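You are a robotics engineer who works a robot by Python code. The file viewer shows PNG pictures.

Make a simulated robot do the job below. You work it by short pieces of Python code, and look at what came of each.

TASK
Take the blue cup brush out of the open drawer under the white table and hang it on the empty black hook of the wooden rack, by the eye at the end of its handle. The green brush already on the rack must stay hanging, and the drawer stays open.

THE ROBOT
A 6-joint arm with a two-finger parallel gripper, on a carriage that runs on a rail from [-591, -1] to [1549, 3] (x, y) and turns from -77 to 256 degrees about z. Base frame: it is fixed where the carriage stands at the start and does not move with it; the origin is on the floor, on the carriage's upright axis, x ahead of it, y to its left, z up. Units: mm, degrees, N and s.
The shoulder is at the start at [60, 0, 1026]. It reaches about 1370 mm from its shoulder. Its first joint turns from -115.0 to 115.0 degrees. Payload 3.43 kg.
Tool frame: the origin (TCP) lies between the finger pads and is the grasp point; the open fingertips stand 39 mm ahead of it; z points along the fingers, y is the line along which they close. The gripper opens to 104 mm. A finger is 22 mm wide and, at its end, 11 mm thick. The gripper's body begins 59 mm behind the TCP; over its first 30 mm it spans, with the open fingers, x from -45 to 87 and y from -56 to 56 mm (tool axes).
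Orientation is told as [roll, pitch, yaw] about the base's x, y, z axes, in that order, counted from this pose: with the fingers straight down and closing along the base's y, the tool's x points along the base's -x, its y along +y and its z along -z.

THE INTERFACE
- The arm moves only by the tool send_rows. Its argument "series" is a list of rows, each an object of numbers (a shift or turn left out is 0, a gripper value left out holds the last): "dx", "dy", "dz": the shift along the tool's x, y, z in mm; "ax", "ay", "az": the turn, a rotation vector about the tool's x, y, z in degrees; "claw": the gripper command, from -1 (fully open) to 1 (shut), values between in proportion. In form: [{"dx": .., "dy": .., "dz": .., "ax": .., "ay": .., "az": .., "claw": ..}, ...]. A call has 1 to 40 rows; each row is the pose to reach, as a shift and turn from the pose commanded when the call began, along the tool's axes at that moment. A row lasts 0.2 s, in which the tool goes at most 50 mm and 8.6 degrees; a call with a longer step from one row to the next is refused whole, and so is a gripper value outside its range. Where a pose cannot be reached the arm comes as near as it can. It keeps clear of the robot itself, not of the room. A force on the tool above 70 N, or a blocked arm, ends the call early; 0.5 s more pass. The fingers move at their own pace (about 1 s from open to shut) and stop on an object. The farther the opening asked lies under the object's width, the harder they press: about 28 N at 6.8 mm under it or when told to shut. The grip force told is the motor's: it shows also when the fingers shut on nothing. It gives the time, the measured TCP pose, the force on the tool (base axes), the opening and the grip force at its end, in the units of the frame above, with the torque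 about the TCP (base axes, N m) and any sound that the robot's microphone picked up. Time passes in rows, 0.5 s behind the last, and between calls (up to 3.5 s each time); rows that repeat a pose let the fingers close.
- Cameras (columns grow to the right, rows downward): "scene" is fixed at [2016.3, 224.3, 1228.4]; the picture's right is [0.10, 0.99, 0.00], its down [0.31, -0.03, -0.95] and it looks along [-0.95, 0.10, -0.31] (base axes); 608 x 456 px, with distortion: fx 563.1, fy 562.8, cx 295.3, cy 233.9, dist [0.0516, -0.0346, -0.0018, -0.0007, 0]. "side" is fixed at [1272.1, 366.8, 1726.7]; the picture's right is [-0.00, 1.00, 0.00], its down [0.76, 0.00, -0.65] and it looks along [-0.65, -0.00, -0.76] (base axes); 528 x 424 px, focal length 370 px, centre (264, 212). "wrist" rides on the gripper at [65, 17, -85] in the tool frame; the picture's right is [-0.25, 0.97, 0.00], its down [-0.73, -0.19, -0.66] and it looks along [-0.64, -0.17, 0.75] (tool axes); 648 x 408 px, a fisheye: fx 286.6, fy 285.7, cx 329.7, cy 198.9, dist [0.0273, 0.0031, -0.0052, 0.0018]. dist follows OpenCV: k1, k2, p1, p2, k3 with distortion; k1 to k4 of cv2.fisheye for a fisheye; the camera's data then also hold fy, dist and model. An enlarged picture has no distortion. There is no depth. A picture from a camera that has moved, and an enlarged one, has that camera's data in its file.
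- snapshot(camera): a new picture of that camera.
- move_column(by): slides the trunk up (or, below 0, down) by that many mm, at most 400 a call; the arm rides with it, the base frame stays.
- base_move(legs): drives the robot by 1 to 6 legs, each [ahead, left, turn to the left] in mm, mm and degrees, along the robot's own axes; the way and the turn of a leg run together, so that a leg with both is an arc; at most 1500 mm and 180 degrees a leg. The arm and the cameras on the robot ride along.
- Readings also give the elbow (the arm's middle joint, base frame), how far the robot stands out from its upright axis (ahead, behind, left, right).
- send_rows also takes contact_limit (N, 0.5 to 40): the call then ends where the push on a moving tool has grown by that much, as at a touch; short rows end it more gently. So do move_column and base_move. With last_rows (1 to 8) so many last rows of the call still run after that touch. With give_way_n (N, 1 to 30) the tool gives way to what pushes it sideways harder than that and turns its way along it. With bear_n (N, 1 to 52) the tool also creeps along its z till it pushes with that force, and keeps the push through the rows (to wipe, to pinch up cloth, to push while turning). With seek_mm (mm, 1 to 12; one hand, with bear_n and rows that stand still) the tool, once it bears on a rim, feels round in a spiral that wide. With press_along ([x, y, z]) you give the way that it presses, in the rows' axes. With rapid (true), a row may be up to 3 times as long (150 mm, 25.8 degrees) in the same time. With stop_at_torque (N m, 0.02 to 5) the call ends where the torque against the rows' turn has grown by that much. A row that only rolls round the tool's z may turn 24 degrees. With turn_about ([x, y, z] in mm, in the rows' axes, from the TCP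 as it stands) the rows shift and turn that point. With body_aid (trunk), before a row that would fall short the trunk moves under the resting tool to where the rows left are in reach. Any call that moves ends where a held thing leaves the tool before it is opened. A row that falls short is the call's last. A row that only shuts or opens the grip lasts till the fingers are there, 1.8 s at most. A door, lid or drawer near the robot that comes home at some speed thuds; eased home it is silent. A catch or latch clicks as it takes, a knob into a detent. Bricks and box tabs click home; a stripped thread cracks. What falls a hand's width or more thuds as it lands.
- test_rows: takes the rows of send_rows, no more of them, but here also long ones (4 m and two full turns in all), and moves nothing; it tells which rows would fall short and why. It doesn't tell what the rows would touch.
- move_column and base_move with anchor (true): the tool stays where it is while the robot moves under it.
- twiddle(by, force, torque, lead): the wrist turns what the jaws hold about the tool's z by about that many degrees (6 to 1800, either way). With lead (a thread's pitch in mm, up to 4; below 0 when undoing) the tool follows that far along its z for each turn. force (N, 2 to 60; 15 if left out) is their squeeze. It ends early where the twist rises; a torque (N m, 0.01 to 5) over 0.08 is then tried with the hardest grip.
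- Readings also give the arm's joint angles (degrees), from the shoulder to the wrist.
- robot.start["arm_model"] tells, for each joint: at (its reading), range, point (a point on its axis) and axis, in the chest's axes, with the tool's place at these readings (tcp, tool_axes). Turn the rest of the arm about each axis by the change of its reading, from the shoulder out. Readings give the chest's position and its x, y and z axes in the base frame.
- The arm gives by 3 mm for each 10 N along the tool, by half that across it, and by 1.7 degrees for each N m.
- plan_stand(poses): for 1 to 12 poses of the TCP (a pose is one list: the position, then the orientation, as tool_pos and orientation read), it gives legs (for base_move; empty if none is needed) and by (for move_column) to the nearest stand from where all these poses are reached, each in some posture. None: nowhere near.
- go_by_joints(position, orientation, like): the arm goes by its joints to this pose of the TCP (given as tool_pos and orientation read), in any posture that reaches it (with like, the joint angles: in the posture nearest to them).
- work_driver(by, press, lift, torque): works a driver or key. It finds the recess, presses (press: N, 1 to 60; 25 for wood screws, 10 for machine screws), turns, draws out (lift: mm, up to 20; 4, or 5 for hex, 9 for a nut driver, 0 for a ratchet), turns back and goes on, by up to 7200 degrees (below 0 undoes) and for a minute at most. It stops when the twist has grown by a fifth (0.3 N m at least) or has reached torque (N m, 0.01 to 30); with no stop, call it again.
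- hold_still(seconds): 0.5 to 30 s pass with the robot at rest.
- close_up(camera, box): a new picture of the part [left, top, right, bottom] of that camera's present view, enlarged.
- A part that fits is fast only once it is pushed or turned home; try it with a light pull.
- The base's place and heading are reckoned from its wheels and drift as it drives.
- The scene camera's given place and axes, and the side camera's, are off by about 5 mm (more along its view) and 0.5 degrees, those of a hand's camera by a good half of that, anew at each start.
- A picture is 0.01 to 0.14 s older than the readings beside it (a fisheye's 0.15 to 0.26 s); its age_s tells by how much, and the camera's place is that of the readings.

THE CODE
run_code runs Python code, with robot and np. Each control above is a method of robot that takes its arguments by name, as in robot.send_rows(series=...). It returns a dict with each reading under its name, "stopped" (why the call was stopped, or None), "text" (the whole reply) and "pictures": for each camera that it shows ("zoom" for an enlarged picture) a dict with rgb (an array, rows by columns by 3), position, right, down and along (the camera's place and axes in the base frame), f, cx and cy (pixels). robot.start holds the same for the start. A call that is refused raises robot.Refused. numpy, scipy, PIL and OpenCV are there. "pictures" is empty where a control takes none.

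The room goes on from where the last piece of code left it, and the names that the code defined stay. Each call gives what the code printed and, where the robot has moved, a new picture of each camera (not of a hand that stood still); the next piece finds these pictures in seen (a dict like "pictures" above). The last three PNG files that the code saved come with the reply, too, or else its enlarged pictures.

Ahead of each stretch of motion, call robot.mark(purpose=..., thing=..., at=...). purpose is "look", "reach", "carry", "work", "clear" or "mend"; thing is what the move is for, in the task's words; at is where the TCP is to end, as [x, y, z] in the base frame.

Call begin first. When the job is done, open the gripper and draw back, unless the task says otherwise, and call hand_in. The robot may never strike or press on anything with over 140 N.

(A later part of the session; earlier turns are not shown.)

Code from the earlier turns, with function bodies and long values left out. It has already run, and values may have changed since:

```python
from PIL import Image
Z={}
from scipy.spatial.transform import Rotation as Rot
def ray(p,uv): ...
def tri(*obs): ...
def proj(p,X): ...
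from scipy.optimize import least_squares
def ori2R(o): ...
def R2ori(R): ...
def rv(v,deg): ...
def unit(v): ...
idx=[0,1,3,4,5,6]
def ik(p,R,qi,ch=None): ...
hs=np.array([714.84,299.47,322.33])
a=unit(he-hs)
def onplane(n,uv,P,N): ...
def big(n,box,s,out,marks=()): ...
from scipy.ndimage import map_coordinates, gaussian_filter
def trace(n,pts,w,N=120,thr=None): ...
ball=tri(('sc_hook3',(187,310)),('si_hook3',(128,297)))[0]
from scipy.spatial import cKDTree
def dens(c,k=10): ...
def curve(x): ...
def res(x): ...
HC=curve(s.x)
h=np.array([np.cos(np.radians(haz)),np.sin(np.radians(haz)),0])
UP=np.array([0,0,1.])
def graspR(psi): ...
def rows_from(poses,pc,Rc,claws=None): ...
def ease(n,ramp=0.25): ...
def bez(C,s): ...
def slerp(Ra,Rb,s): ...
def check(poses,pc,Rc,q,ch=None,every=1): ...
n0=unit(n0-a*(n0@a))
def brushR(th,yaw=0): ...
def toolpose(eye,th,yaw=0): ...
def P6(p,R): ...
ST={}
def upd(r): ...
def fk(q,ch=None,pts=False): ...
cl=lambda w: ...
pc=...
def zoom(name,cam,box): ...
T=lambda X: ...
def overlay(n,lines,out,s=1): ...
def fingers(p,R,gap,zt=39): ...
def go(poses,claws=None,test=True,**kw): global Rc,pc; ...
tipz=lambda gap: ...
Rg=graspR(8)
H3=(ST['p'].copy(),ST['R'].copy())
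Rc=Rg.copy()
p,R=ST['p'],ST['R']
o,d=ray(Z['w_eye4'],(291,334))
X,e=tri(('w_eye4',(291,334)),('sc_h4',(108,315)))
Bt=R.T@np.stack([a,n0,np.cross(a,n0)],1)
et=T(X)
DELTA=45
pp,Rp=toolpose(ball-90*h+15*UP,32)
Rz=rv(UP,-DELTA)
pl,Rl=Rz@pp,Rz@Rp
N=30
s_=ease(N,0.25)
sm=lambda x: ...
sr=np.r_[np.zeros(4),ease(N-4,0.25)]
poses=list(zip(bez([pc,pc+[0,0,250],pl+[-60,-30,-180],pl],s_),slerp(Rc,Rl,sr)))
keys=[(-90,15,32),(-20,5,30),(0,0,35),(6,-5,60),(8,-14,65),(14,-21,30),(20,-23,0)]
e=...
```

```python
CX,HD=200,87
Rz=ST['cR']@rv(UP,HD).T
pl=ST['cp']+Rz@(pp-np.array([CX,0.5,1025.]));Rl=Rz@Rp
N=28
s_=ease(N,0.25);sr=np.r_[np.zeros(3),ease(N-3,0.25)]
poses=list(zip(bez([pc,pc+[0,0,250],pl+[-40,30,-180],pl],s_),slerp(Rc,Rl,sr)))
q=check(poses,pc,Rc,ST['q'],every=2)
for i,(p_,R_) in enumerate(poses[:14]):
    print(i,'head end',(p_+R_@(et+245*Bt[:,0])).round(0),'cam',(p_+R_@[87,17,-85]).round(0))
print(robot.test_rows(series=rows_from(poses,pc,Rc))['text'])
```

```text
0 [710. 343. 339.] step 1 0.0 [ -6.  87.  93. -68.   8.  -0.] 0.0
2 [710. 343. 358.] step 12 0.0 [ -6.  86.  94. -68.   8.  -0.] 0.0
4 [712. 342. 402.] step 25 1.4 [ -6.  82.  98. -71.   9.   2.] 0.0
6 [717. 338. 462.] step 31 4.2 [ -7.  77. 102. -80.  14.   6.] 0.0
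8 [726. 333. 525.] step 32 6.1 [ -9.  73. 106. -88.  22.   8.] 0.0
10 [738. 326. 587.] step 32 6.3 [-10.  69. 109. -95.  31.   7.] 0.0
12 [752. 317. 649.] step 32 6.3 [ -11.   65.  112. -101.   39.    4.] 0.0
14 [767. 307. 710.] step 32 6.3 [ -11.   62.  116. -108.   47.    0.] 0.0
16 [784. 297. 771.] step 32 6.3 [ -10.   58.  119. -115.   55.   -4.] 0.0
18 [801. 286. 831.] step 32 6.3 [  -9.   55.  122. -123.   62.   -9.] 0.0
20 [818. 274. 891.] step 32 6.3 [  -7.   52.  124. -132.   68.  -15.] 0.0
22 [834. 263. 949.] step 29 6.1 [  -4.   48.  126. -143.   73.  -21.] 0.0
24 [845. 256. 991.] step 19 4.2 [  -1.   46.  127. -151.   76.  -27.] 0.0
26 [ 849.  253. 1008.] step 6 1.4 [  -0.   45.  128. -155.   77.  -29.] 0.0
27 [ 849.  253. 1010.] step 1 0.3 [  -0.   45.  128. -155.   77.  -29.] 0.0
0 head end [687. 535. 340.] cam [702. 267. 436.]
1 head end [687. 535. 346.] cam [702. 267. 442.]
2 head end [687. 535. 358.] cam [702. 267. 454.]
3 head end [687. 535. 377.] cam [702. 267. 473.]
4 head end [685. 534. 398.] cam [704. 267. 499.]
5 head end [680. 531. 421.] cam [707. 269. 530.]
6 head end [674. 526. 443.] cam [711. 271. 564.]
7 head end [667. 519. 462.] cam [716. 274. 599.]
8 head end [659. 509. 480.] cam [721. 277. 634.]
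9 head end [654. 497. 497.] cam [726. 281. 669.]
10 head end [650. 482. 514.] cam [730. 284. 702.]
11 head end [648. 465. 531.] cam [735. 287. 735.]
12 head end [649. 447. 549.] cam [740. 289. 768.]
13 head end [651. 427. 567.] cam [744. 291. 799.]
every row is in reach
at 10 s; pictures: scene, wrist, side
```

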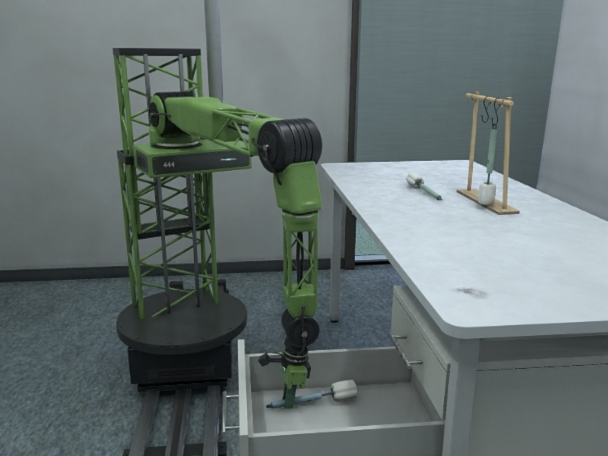

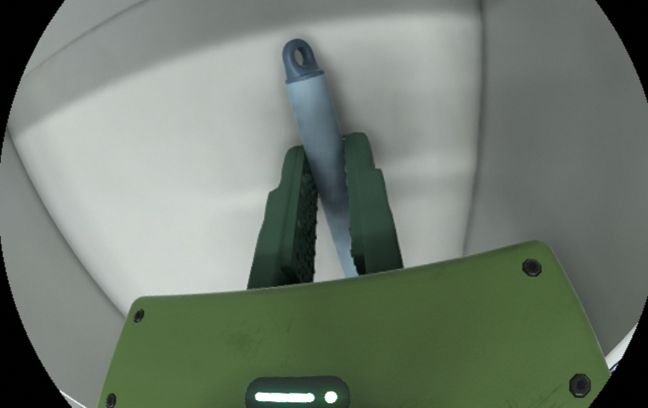

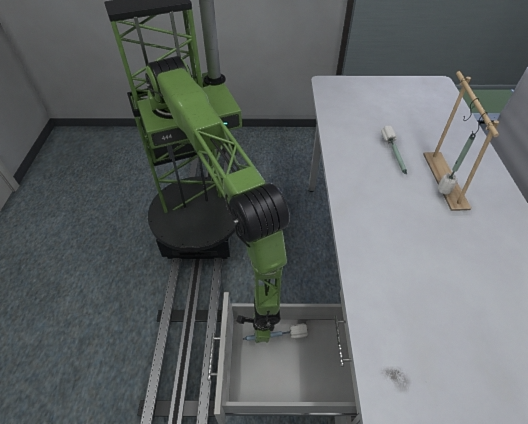

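```python
pfin,Rfin=toolpose(ball+20*h-24*UP,0)
robot.mark(purpose='carry',thing='blue cup brush',at=[float(v) for v in pfin])
r=go(poses,test=False)
zoom('w_eye5','wrist',[270,24,340,94])
```

```text
{'stopped': None, 'time_s': 16.5, 'tool_pos': [849.9, 256.5, 1012.2], 'orientation': [75.6, 63.2, -104.7], 'ft_force': [0.5, -0.2, -0.2], 'moment': [0.01, 0.0, 0.0], 'finger_gap': 17.6, 'gripper_force': 27.5, 'joint angles': [-0.3, 44.6, 0.0, 127.3, -154.9, 76.2, -29.5]}
cmd [ 849.04  252.68 1009.67] [  75.91   63.42 -104.44]
w_eye5 (648, 648, 3) 2022.9 524.9 1423.3
at 17 s; pictures: scene, wrist, side, w_eye5.png
```

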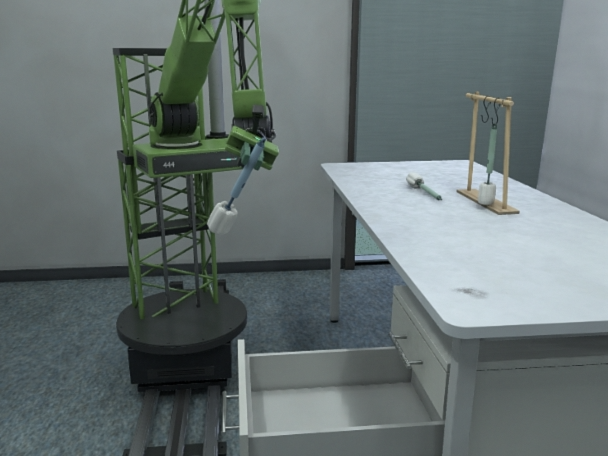

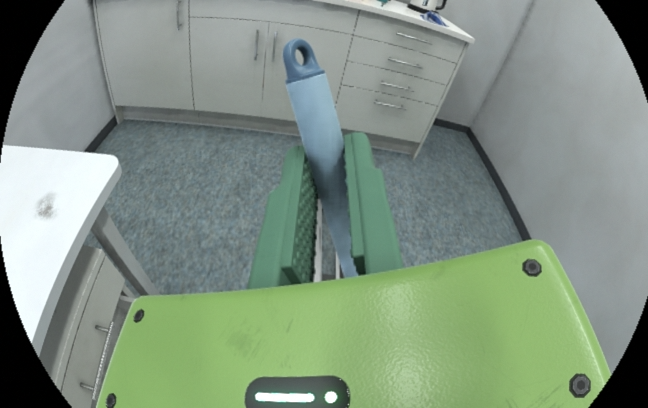

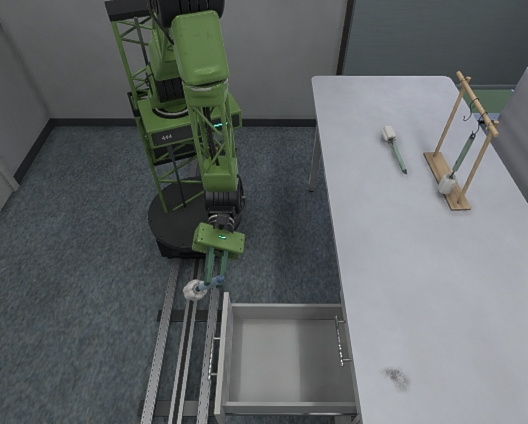

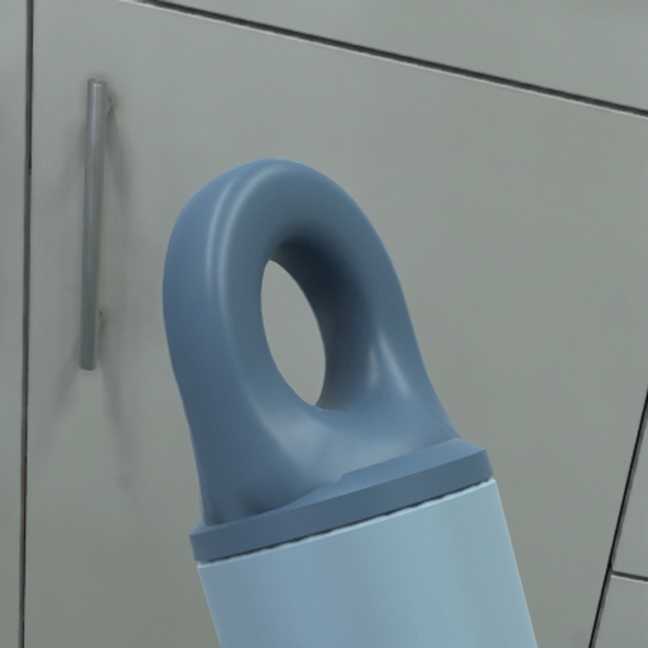

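```python
H5=(ST['p'].copy(),ST['R'].copy())
def zat(name,cam,X,w,hh=None):
    u,v=proj(cam if cam!='wrist' else ST['r']['pictures'].get('wrist',seen['wrist']),X)[0];hh=hh or w*0.76
    return zoom(name,cam,[round(u-w/2),round(v-hh/2),round(u+w/2),round(v+hh/2)])
E=ST['p']+ST['R']@et
zat('sc_e5','scene',E,40);zat('si_e5','side',E,34)
hd=np.radians(ST['r']['robot x, y, heading'][2])
r=robot.base_move(legs=[[float(200*np.cos(hd)),float(-200*np.sin(hd))+0.4,0],[0,0,float(HD-np.degrees(hd))]]);upd(r);print(r['text'])
pc,Rc=ST['p'].copy(),ST['R'].copy()
```

```text
sc_e5 (454, 608, 3) 8281.5 792.5 1554.2
si_e5 (424, 528, 3) 5754.2 931.8 -836.2
time_s: 21.0
tool_pos: [330.8, 876.5, 1010.9]
orientation: [75.7, 63.1, -39.8]
ft_force: [0.6, -0.9, 0.1]
moment: [0.01, 0.01, 0.01]
finger_gap: 17.6
gripper_force: 28.7
joint angles: [-0.2, 44.6, 0.0, 127.4, -155.4, 76.2, -29.4]
elbow: [225.3, 574.6, 1485.2]
trunk travel left (down, up): [-641.0, 349.0]
robot x, y, heading: [198.8, 2.4, 87.0]
stands out: [913.0, 261.0, 1026.0, 1585.0]
chest position: [198.4, 0.2, 1025.0]
chest axes: [[0.0537, 0.9986, 0.0], [-0.9986, 0.0537, 0.0001], [0.0001, 0.0, 1.0]]
at 21 s; pictures: scene, wrist, side, sc_e5.png, si_e5.png
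```

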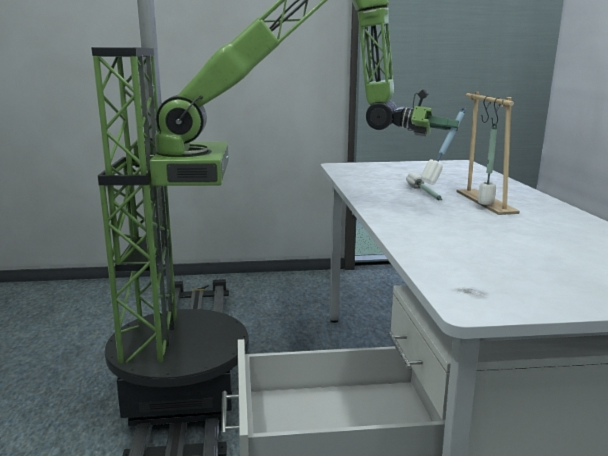

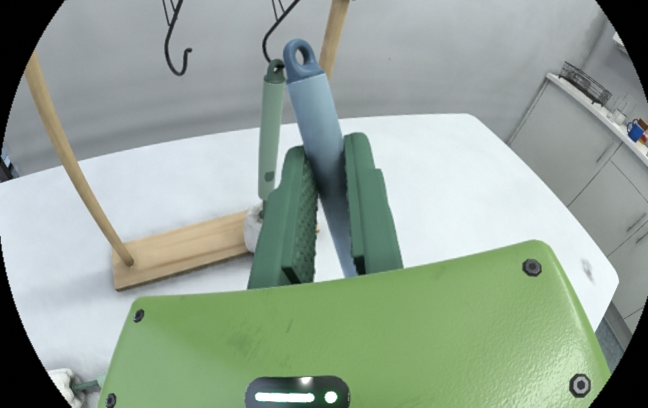

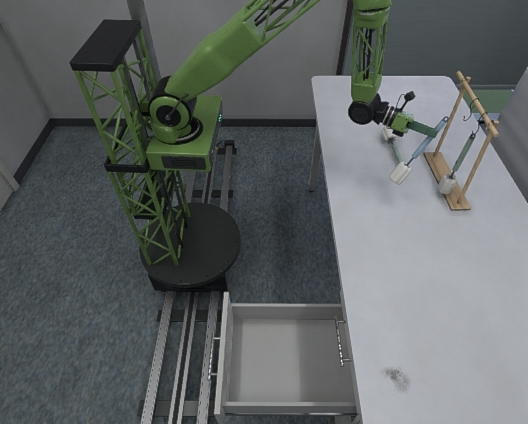

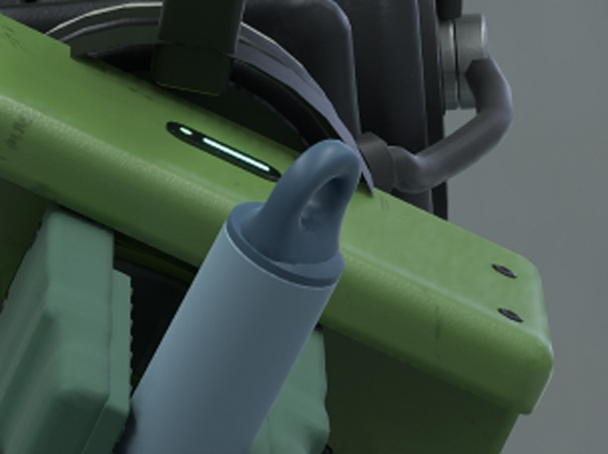

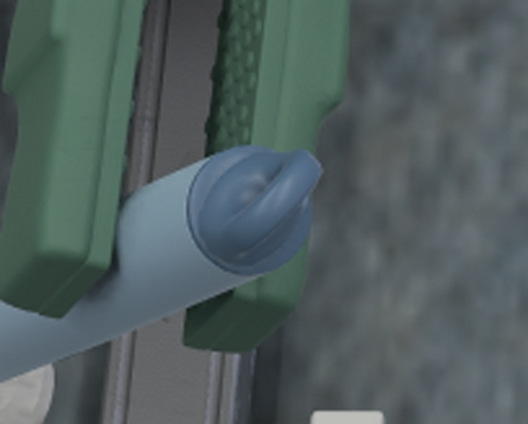

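```python
H6=(ST['p'].copy(),ST['R'].copy());Z['w6']=seen['wrist']
E=ST['p']+ST['R']@et;print(E)
zoom('w_eye6','wrist',[270,24,340,94])
zat('sc_e6','scene',E,36);zat('si_e6','side',E,32)
zoom('w_hook6','wrist',[140,5,225,90])
```

```text
[ 326.03  913.1  1050.17]
w_eye6 (648, 648, 3) 2022.9 524.9 1423.3
sc_e6 (454, 608, 3) 8818.1 -2290.0 2129.8
si_e6 (424, 528, 3) 5928.6 -2616.0 1684.0
w_hook6 (648, 648, 3) 1210.7 1128.2 1153.0
at 21 s; pictures: sc_e6.png, si_e6.png, w_hook6.png
```

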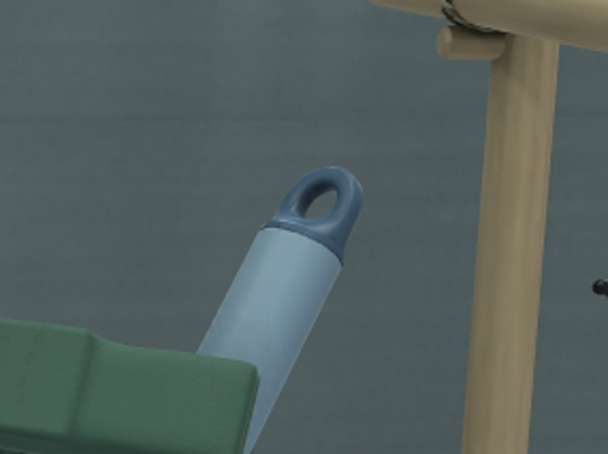

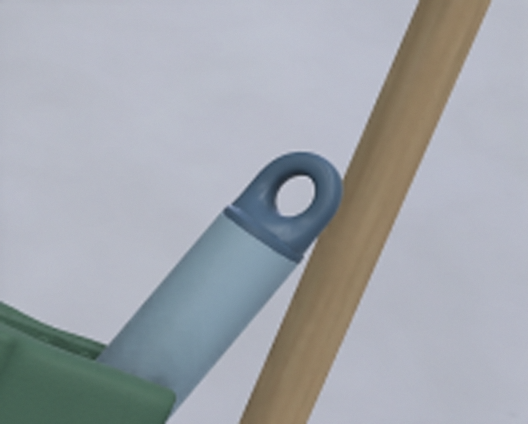

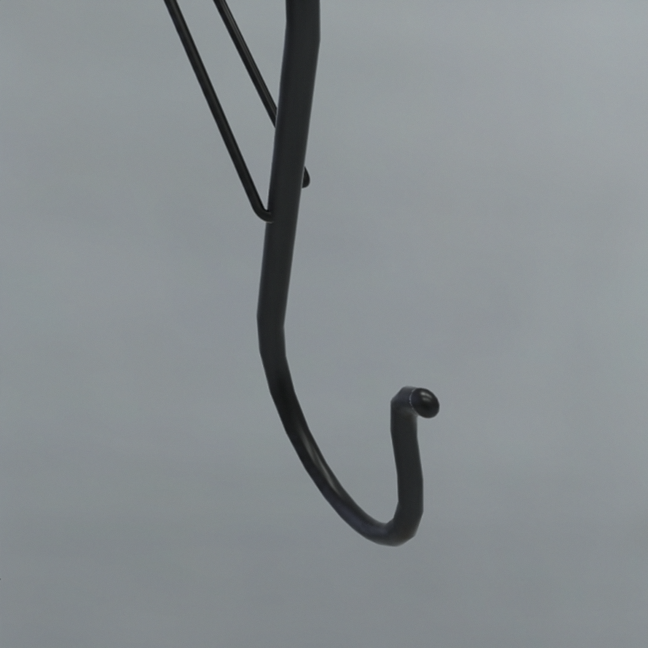

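```python
p,R=H6
def blob(n,uv,tol=22,rad=60):
    im=gaussian_filter(Z[n]['rgb'].astype(float),(0.8,0.8,0));u,v=uv
    from scipy.ndimage import label
    m=np.linalg.norm(im-im[v,u],axis=2)<tol
    yy,xx=np.mgrid[:m.shape[0],:m.shape[1]];m&=(xx-u)**2+(yy-v)**2<rad**2
    l,_=label(m);m=l==l[v,u];P=np.stack([xx[m],yy[m]],1);ev=np.linalg.eigvalsh(np.cov(P.T))
    print(n,P.mean(0),4*np.sqrt(ev));return P.mean(0)
e1=blob('sc_e6',(321,205),28);e2=blob('si_e6',(296,196),90);e3=(294,334)
Ec,er=tri(('sc_e6',e1),('si_e6',e2));print('eye fixed cams',Ec,er,T(Ec))
print('eye w+sc',T(tri(('sc_e6',e1),('w_eye6',e3))[0]),tri(('sc_e6',e1),('w_eye6',e3))[1])
print('ball',ball,tri(('sc_hook3',(187,310)),('w_hook6',(425,403))),tri(('si_hook3',(128,297)),('w_hook6',(425,403))))
for nm,X,n,uv in [('eye',Ec,'w_eye6',e3),('ball',ball,'w_hook6',(425,403))]:
    o,d=ray(Z[n],uv);l=(X-o)@d;print(nm,'ray-minus-fixed',o+d*l-X,l)
print('rel',(Ec-ball)@h,(Ec-ball)@np.cross(h,UP),(Ec-ball)[2])
o,d=ray(Z['w_hook6'],(425,403));sh=o+d*((ball-o)@d)-ball
overlay('w_hook6',[(HC+sh,(255,0,0))],'o1.png')
# ring overlays
def ringlines(E,B,wa=7.0,wb=6.3,r=2.6):
    t=np.linspace(0,2*np.pi,37);aa,nn,bb=B.T;L=[]
    for ti in t[:-1:2]:
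        c=E+wa*np.cos(ti)*aa+wb*np.sin(ti)*bb;ra=np.cos(ti)*aa+np.sin(ti)*bb
        L.append((c+r*np.cos(t)[:,None]*ra+r*np.sin(t)[:,None]*nn,(255,255,0)))
    for k in (10,40): L.append((E+k*aa+9*np.cos(t)[:,None]*nn+9*np.sin(t)[:,None]*bb,(255,0,0)))
    return L
ims=[]
for n,uv,Hh in [('sc_e6',e1,H6),('si_e6',e2,H6),('sc_e5',(310,198),H5),('si_e5',(272,200),H5),('w_eye6',e3,H6)]:
    X=Hh[0]+Hh[1]@et;o,d=ray(Z[n],uv);X=o+d*((X-o)@d)
    overlay(n,ringlines(X,Hh[1]@Bt),'tmp.png',2);im=Image.open('tmp.png');w=260 if n[0]=='w' else 110
    ims.append(np.array(im.crop((int(2*(uv[0]-w)),int(2*(uv[1]-w)),int(2*(uv[0]+w)),int(2*(uv[1]+w)))).resize((440,440),Image.LANCZOS)))
import os;os.remove('tmp.png')
Image.fromarray(np.vstack([np.hstack(ims[:3]),np.hstack(ims[3:]+[ims[0]*0])])).save('o2.png')
```

```text
sc_e6 [324.5  195.15] [102.8  135.36]
si_e6 [294.85 195.96] [33.08 46.33]
eye fixed cams [ 333.07  913.72 1057.55] [0.87, 0.87] [51.59  8.79 28.77]
eye w+sc [49.33  1.26 26.49] [4.52, 4.52]
ball [ 286.63  992.52 1034.13] (array([ 287.98,  989.17, 1030.53]), [3.6, 3.6]) (array([ 286.24,  994.21, 1029.06]), [4.22, 4.22])
eye ray-minus-fixed [-6.41 -0.98 -9.5 ] 115.08741983222747
ball ray-minus-fixed [ 1.26 -2.67 -7.64] 186.59727859135825
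rel -91.29563299594513 5.560908922505894 23.41547421768223
at 21 s; pictures: o1.png, o2.png
```

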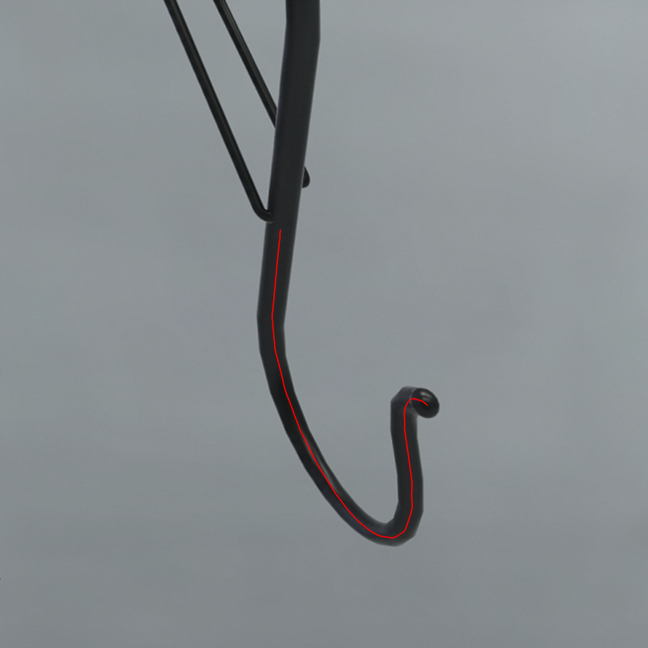

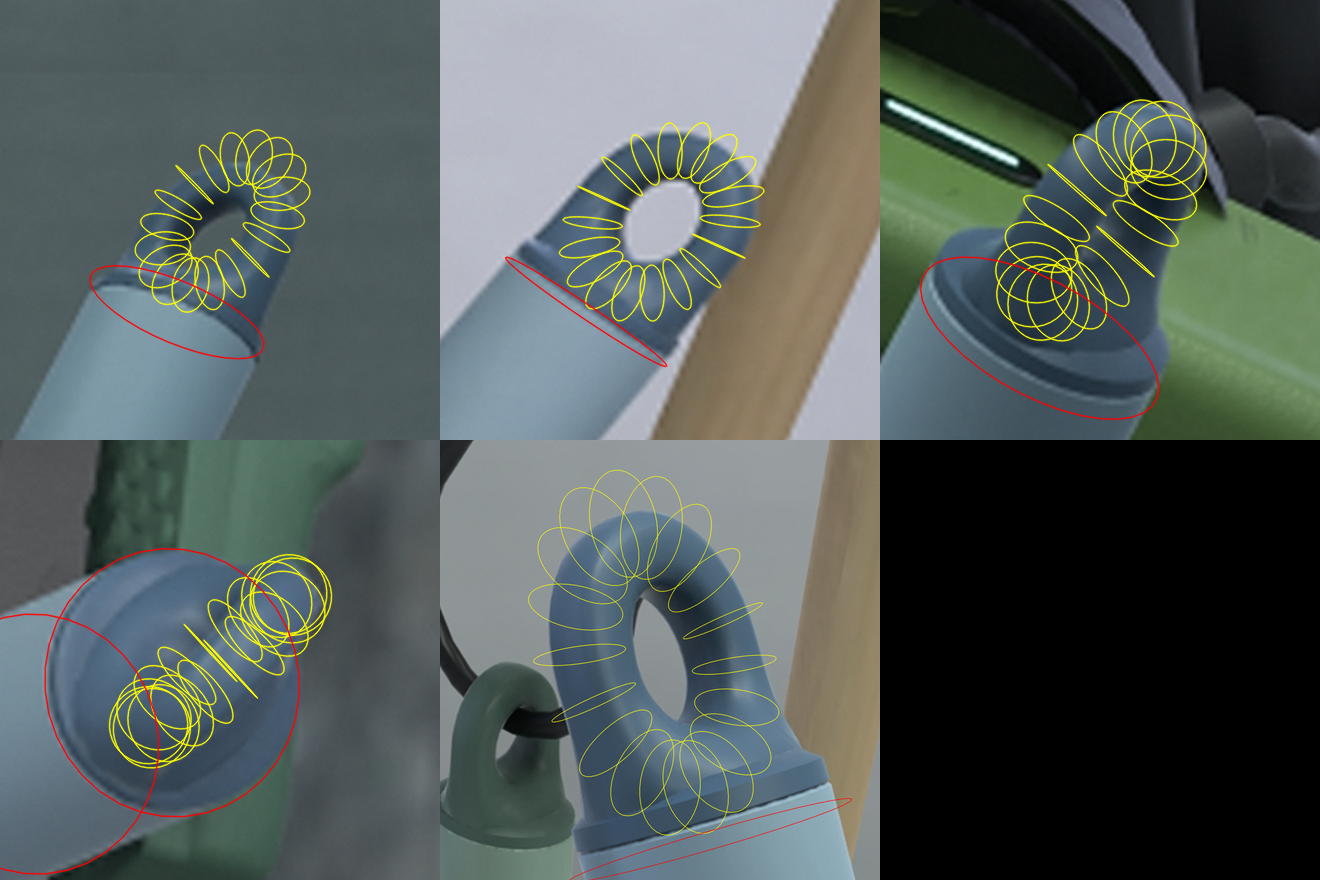

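```python
e1=(321,205)
Ec,er=tri(('sc_e6',e1),('si_e6',e2));print('eye fixed cams',Ec,er,T(Ec))
for nm,X,n,uv in [('eye',Ec,'w_eye6',e3),('ball',ball,'w_hook6',(425,403))]:
    o,d=ray(Z[n],uv);l=(X-o)@d;print(nm,'ray-minus-fixed',o+d*l-X,l)
lat=np.cross(h,UP)
rel=lambda X:np.array([(X-ball)@h,(X-ball)@lat,(X-ball)[2]])
print('rel',rel(Ec))
C2=gaussian_filter(np.stack([(HC-ball)@h,(HC-ball)[:,2]],1),(1,0),mode='nearest');C2[0]=0
C2=dens(C2,4);SL=np.r_[0,np.cumsum(np.linalg.norm(np.diff(C2,axis=0),axis=1))]
rad=np.where(SL<0.3,1.9,1.6)
low=dens(np.array([[60,-9],[7.8,-9],[7.2,-5],[6.2,-3.0],[5,-1.8],[4.3,0],[5,1.8],[6.2,3.0],[7.2,5],[7.8,9],[60,9]]),40)
from matplotlib.path import Path as MP
TL=cKDTree(low);PL=MP(low)
def clear(c,th):
    t=np.radians(th);aa=np.array([-np.sin(t),-np.cos(t)]);nn=np.array([np.cos(t),-np.sin(t)])
    Q=np.stack([(C2-c)@aa,(C2-c)@nn],1)
    d1=(np.linalg.norm(Q-[-6.5,0],axis=1)-2.3-rad).min()
    d2=(TL.query(Q)[0]*np.where(PL.contains_points(Q),-1,1)-rad).min()
    return d1,d2
cpt=lambda s:np.array([np.interp(s,SL,C2[:,0]),np.interp(s,SL,C2[:,1])])
ths=[0,10,20,30,40,50,55,60,70,80]
print('s',ths)
for s in np.arange(0,40,2.):
    row=[]
    for th in ths:
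        t=np.radians(th);aa=np.array([-np.sin(t),-np.cos(t)])
        row.append(max(min(clear(cpt(s)+k*aa,th)) for k in np.arange(-2,2.1,.25)))
    print(s,cpt(s).round(1),np.round(row,1))
```

```text
eye fixed cams [ 330.19  914.88 1055.48] [1.35, 1.35] [51.09  5.1  28.72]
eye ray-minus-fixed [-3.3  -1.59 -7.65] 115.70638256023653
ball ray-minus-fixed [ 1.26 -2.67 -7.64] 186.59727859135825
rel [-88.96   3.52  21.35]
Traceback (most recent call last):
  File "code26", line 12, in <module>
    from matplotlib.path import Path as MP
ModuleNotFoundError: No module named 'matplotlib'
at 21 s; pictures: none, as the robot has not moved
```

```python
TL=cKDTree(low)
def inside(Q): return (Q[:,0]>4.3)&(np.abs(Q[:,1])<np.interp(Q[:,0],[4.3,5,6.2,7.2,7.8],[0,1.8,3,5,9]))
def clear(c,th):
    t=np.radians(th);aa=np.array([-np.sin(t),-np.cos(t)]);nn=np.array([np.cos(t),-np.sin(t)])
    Q=np.stack([(C2-c)@aa,(C2-c)@nn],1)
    d1=(np.linalg.norm(Q-[-6.5,0],axis=1)-2.3-rad).min()
    d2=(TL.query(Q)[0]*np.where(inside(Q),-1,1)-rad).min()
    return d1,d2
cpt=lambda s:np.array([np.interp(s,SL,C2[:,0]),np.interp(s,SL,C2[:,1])])
ths=[0,10,20,30,40,50,55,60,70,80]
print('s',ths)
for s in np.arange(0,40,2.):
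    row=[]
    for th in ths:
        t=np.radians(th);aa=np.array([-np.sin(t),-np.cos(t)])
        row.append(max(min(clear(cpt(s)+k*aa,th)) for k in np.arange(-2,2.1,.25)))
    print(s,cpt(s).round(1),np.round(row,1))
```

```text
s [0, 10, 20, 30, 40, 50, 55, 60, 70, 80]
0.0 [0. 0.] [-3.5 -1.9  0.4  1.7  2.   1.8  1.7  1.4  1.2  0.8]
2.0 [ 2.  -0.3] [-4.9 -3.1 -1.2  0.7  1.9  1.6  1.5  1.3  1.   0.6]
4.0 [ 3.8 -1.1] [-6.  -4.1 -2.4 -0.3  1.3  1.8  1.7  1.4  1.   0.6]
6.0 [ 5.1 -2.6] [-6.2 -4.5 -2.8 -0.9  0.8  2.   2.2  1.9  1.3  0.7]
8.0 [ 5.8 -4.5] [-5.8 -4.1 -2.4 -0.4  0.8  1.8  2.2  2.5  2.   1.3]
10.0 [ 6.2 -6.4] [-5.  -3.3 -1.6 -0.2  1.   1.7  2.1  2.3  2.2  1.6]
12.0 [ 6.5 -8.4] [-3.8 -2.3 -1.2 -0.   1.1  1.7  2.   2.2  2.5  1.7]
14.0 [  6.8 -10.4] [-3.1 -2.1 -0.8  0.5  1.3  1.9  2.1  2.3  2.5  2.1]
16.0 [  7.4 -12.3] [-2.7 -1.5 -0.2  0.8  1.6  2.1  2.3  2.4  2.6  2.5]
18.0 [  8.1 -14.2] [-2.2 -0.8  0.4  1.3  1.9  2.3  2.4  2.5  2.6  2.4]
20.0 [  9.1 -15.9] [-1.4 -0.   1.   1.8  2.3  2.5  2.6  2.6  2.3  2. ]
22.0 [ 10.3 -17.5] [-0.3  0.8  1.5  2.2  2.5  2.6  2.6  2.5  2.1  1.4]
24.0 [ 11.6 -19. ] [0.4 1.4 2.  2.4 2.6 2.4 2.4 2.2 1.6 0.7]
26.0 [ 13.2 -20.1] [ 1.2  1.9  2.4  2.6  2.5  2.3  2.   1.8  1.  -0.2]
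28.0 [ 15.  -21.1] [ 1.8  2.4  2.5  2.5  2.4  1.9  1.6  1.1  0.  -1.4]
30.0 [ 16.8 -21.8] [ 2.3  2.5  2.6  2.4  1.9  1.3  0.8  0.2 -1.2 -2.4]
32.0 [ 18.8 -22.3] [ 2.4  2.6  2.4  2.   1.3  0.2 -0.4 -1.2 -2.3 -3.2]
34.0 [ 20.8 -22.5] [ 2.6  2.4  2.   1.3  0.3 -1.1 -1.7 -2.3 -3.2 -3.4]
36.0 [ 22.8 -22.3] [ 2.4  2.1  1.4  0.4 -0.9 -2.2 -2.7 -3.2 -3.4 -3.6]
38.0 [ 24.7 -21.9] [ 2.   1.5  0.6 -0.7 -2.  -3.1 -3.5 -3.4 -3.4 -5. ]
at 21 s; pictures: none, as the robot has not moved
```

```python
print('finger check',proj('w_h3',H3[0]+np.array([[11,-14.25,25.3],[11,14.25,25.3],[-11,-14.25,25.3]])@H3[1].T))
et=np.array([49.3,0,26.5])
off=(ST['p']+ST['R']@et)-Ec;print(off)
def tp(u,w,th,l=0): return toolpose(ball+off+u*h+w*UP+l*lat,th)
E0=pc+Rc@et
t50=np.radians(50);n50=np.array([np.cos(t50),-np.sin(t50)]);a50=np.array([-np.sin(t50),-np.cos(t50)])
u,w=-10*n50
p1,R1=tp(u,w,50);E1=p1+R1@et
s_=ease(9,0.4)
poses=[(E0+(E1-E0)*s-R_@et,R_) for s,R_ in zip(s_,slerp(Rc,R1,s_))]
r=go(poses)
def look(k):
    zoom('sc_t%d'%k,'scene',[464,102,500,130]);zoom('si_t%d'%k,'side',[450,104,480,128]);zoom('w_t%d'%k,'wrist',[220,0,345,125])
    HH[k]=(ST['p'].copy(),ST['R'].copy())
HH={}
look(1)
```

```text
finger check [[198.9  431.64]
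 [347.19 396.19]
 [234.59 522.42]]
[-4.57 -0.63 -3.58]
{'stopped': None, 'time_s': 23.2, 'tool_pos': [293.1, 938.1, 1011.9], 'orientation': [65.7, 46.3, -47.9], 'ft_force': [0.8, 0.0, 0.0], 'moment': [0.01, 0.0, 0.01], 'finger_gap': 17.6, 'gripper_force': 28.5, 'joint angles': [-4.0, 43.6, 0.0, 117.7, -144.6, 57.7, -52.3]}
cmd [ 295.04  938.84 1010.07] [ 65.67  46.35 -48.06]
sc_t1 (454, 608, 3) 8818.1 -2599.1 2058.1
si_t1 (424, 528, 3) 5928.6 -2952.0 1748.0
w_t1 (648, 648, 3) 1072.0 546.0 931.3
at 23 s; pictures: scene, wrist, side, sc_t1.png, si_t1.png, w_t1.png
```

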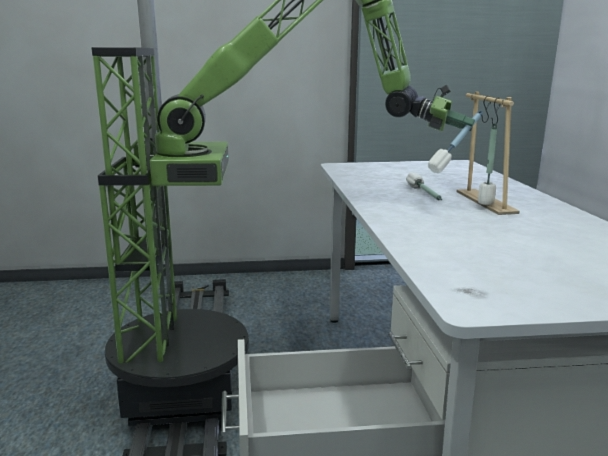

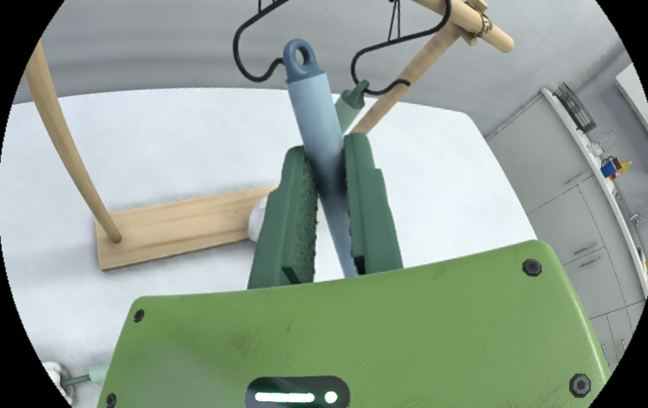

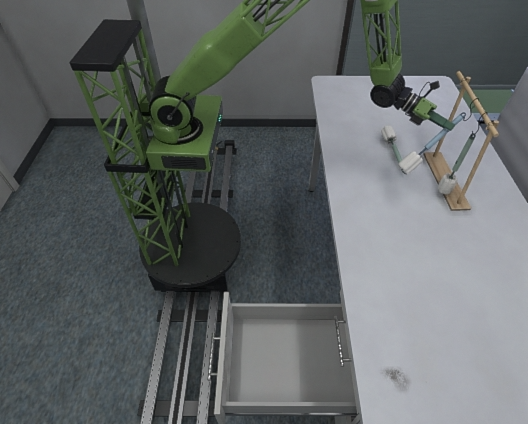

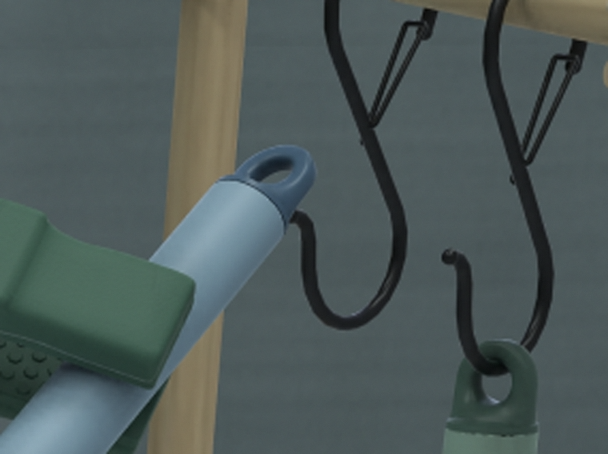

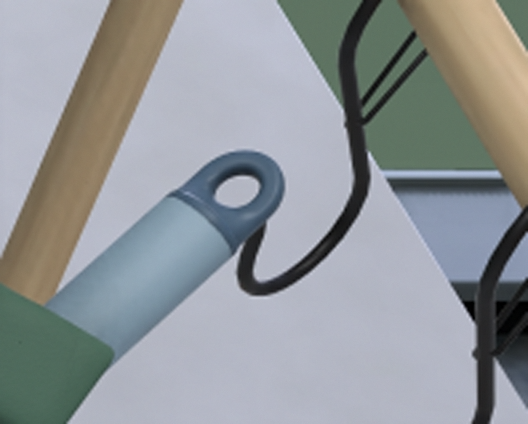

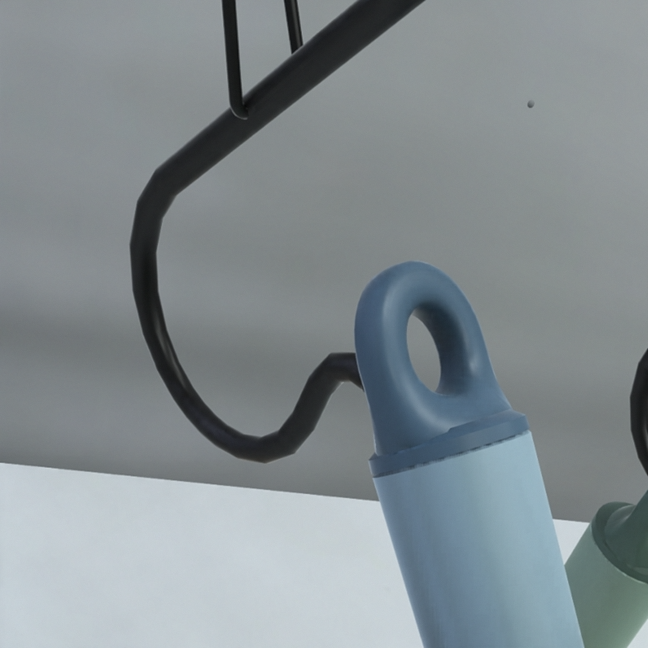

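```python
def camoff(n,uv):
    o,d=ray(Z[n],uv);return o+d*((ball-o)@d)-ball
d_sc=camoff('sc_hook3',(187,310));d_si=camoff('si_hook3',(128,297))
def wristfit(n,pts,x0):
    pts=np.array(pts,float)
    def f(x): return cKDTree(proj(n,dens(HC,8)+x)).query(pts)[0]
    s=least_squares(f,x0,diff_step=None,x_scale=1,jac=lambda x:np.stack([(f(x+0.05*e)-f(x-0.05*e))/0.1 for e in np.eye(3)],1))
    print('wrist shift',s.x,np.sqrt(np.mean(s.fun**2)));return s.x
def eyerel(obs):
    A=np.zeros((3,3));b=np.zeros(3);RR=[]
    for n,uv,dd in obs:
        o,d=ray(Z[n],uv);o=o-dd;M=np.eye(3)-np.outer(d,d);A+=M;b+=M@o;RR.append((o,M))
    x=np.linalg.solve(A,b);print('rel (along,lat,up)',rel(x),[round(float(np.linalg.norm(M@(x-o))),2) for o,M in RR]);return x
cw=trace('w_t1',[(345,367),(330,373),(314,397),(297,427),(280,444),(258,448),(225,436),(190,402),(160,350),(146,290),(145,235),(160,188),(195,158),(225,133)],22,N=60)
dw=wristfit('w_t1',cw,np.array([0,-2,-7.]))
overlay('w_t1',[(HC+dw,(255,0,0))],'o1.png',2)
e2=blob('si_t1',(238,191),90)
eyerel([('sc_t1',(275,177),d_sc),('si_t1',e2,d_si)])
Ec=eyerel([('sc_t1',(275,177),d_sc),('si_t1',e2,d_si),('w_t1',(423.5,354),dw)])
print('wanted',u,w,'off',ST['p']+ST['R']@et-Ec,'cmd off',pc+Rc@et-Ec)
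big('sc_t1',(210,120,340,250),6,'o2.png',[((275,177),(255,0,0)),(proj('sc_t1',ball+d_sc)[0],(255,255,0))]);
```

```text
wrist shift [ -0.16   1.21 -10.2 ] 1.4062393566939675
si_t1 [236.83 191.39] [29.94 46.25]
rel (along,lat,up) [-5.83 -0.28  7.98] [0.13, 0.13]
rel (along,lat,up) [-5.26 -0.72  7.7 ] [0.27, 0.17, 0.13]
wanted -6.427876096865393 7.66044443118978 off [-5.48 -2.1  -1.82] cmd off [-3.39 -1.35 -3.62]
at 23 s; pictures: o1.png, o2.png
```

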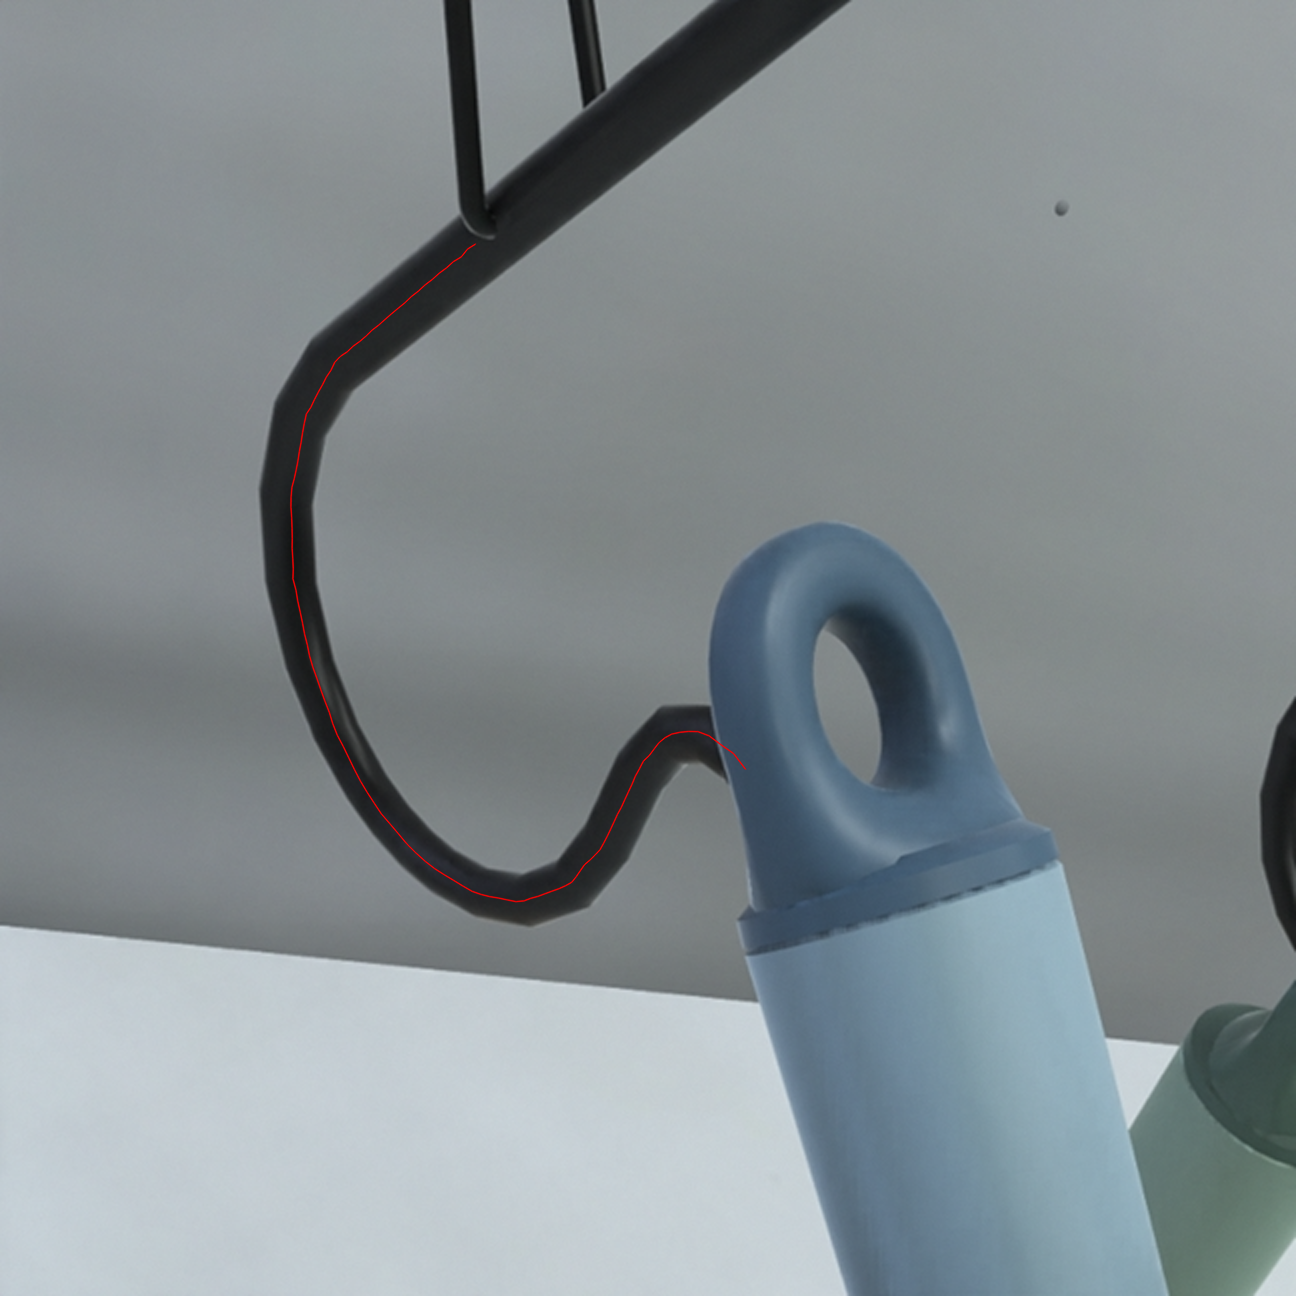

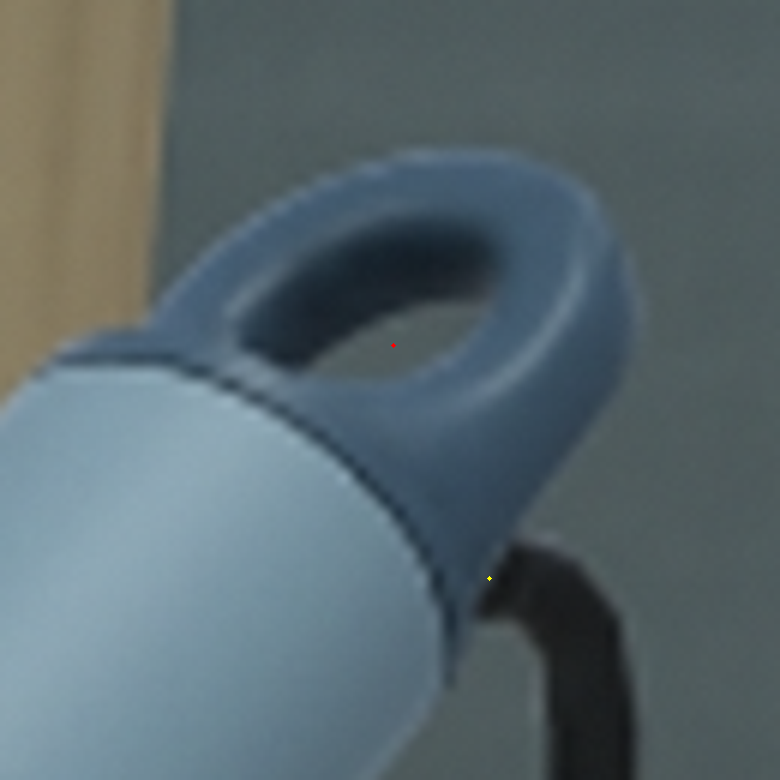

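```python
path=[]
for t in np.arange(0,23,1.):
    ks=np.arange(-4,6,.1);cs=[min(clear(t*n50+k*a50,50)) for k in ks];k=ks[np.argmax(cs)];path.append(t*n50+k*a50);print(t,round(k,1),path[-1],round(max(cs),1))
path=np.array(path)
off=pc+Rc@et-Ec
cur=rel(Ec)
tgt=path[1]
mid=-4*n50+(path[0]@a50)*a50
W=[(*(cur[[0,2]]*.5+mid*.5),50,cur[1]*.3),(*mid,50,0),(*(mid*.5+path[0]*.5),50,0),(*path[0],50,0),(*tgt,50,0)]
print(np.array(W))
robot.mark(purpose='carry',thing='blue cup brush onto the empty black hook',at=[float(v) for v in tp(20.5,-24.5,0)[0]])
r=go([tp(*w_) for w_ in W],contact_limit=2.5)
look(2)
```

```text
0.0 -0.6 [0.46 0.39] 1.8
1.0 -0.8 [ 1.26 -0.25] 1.7
2.0 -1.2 [ 2.2  -0.76] 1.7
3.0 -1.4 [ 3.  -1.4] 1.8
4.0 -1.7 [ 3.87 -1.97] 2.0
5.0 -1.7 [ 4.52 -2.74] 2.0
6.0 -1.5 [ 5.01 -3.63] 1.9
7.0 -1.3 [ 5.5  -4.53] 1.9
8.0 -1.0 [ 5.91 -5.49] 1.9
9.0 -0.5 [ 6.17 -6.57] 1.8
10.0 0.0 [ 6.43 -7.66] 1.7
11.0 0.4 [ 6.76 -8.68] 1.8
12.0 0.9 [ 7.02 -9.77] 1.9
13.0 1.4 [  7.28 -10.86] 2.0
14.0 1.9 [  7.54 -11.95] 2.1
15.0 2.4 [  7.8  -13.03] 2.2
16.0 2.7 [  8.22 -13.99] 2.3
17.0 3.0 [  8.63 -14.95] 2.4
18.0 3.2 [  9.12 -15.85] 2.6
19.0 3.3 [  9.69 -16.68] 2.6
20.0 3.3 [ 10.33 -17.44] 2.6
21.0 3.3 [ 10.97 -18.21] 2.6
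22.0 3.2 [ 11.69 -18.91] 2.5
[[-3.68  5.57 50.   -0.22]
 [-2.11  3.45 50.    0.  ]
 [-0.83  1.92 50.    0.  ]
 [ 0.46  0.39 50.    0.  ]
 [ 1.26 -0.25 50.    0.  ]]
{'stopped': None, 'time_s': 24.3, 'tool_pos': [291.4, 946.4, 1004.9], 'orientation': [65.8, 46.3, -47.7], 'ft_force': [0.1, 0.0, 0.0], 'moment': [0.0, 0.03, 0.0], 'finger_gap': 17.6, 'gripper_force': 27.6, 'joint angles': [-4.1, 44.4, 0.0, 116.9, -144.5, 57.9, -52.2]}
cmd [ 292.73  944.97 1002.12] [ 65.67  46.35 -48.06]
sc_t2 (454, 608, 3) 8818.1 -2599.1 2058.1
si_t2 (424, 528, 3) 5928.6 -2952.0 1748.0
w_t2 (648, 648, 3) 1072.0 546.0 931.3
at 24 s; pictures: scene, wrist, side, sc_t2.png, si_t2.png, w_t2.png
```

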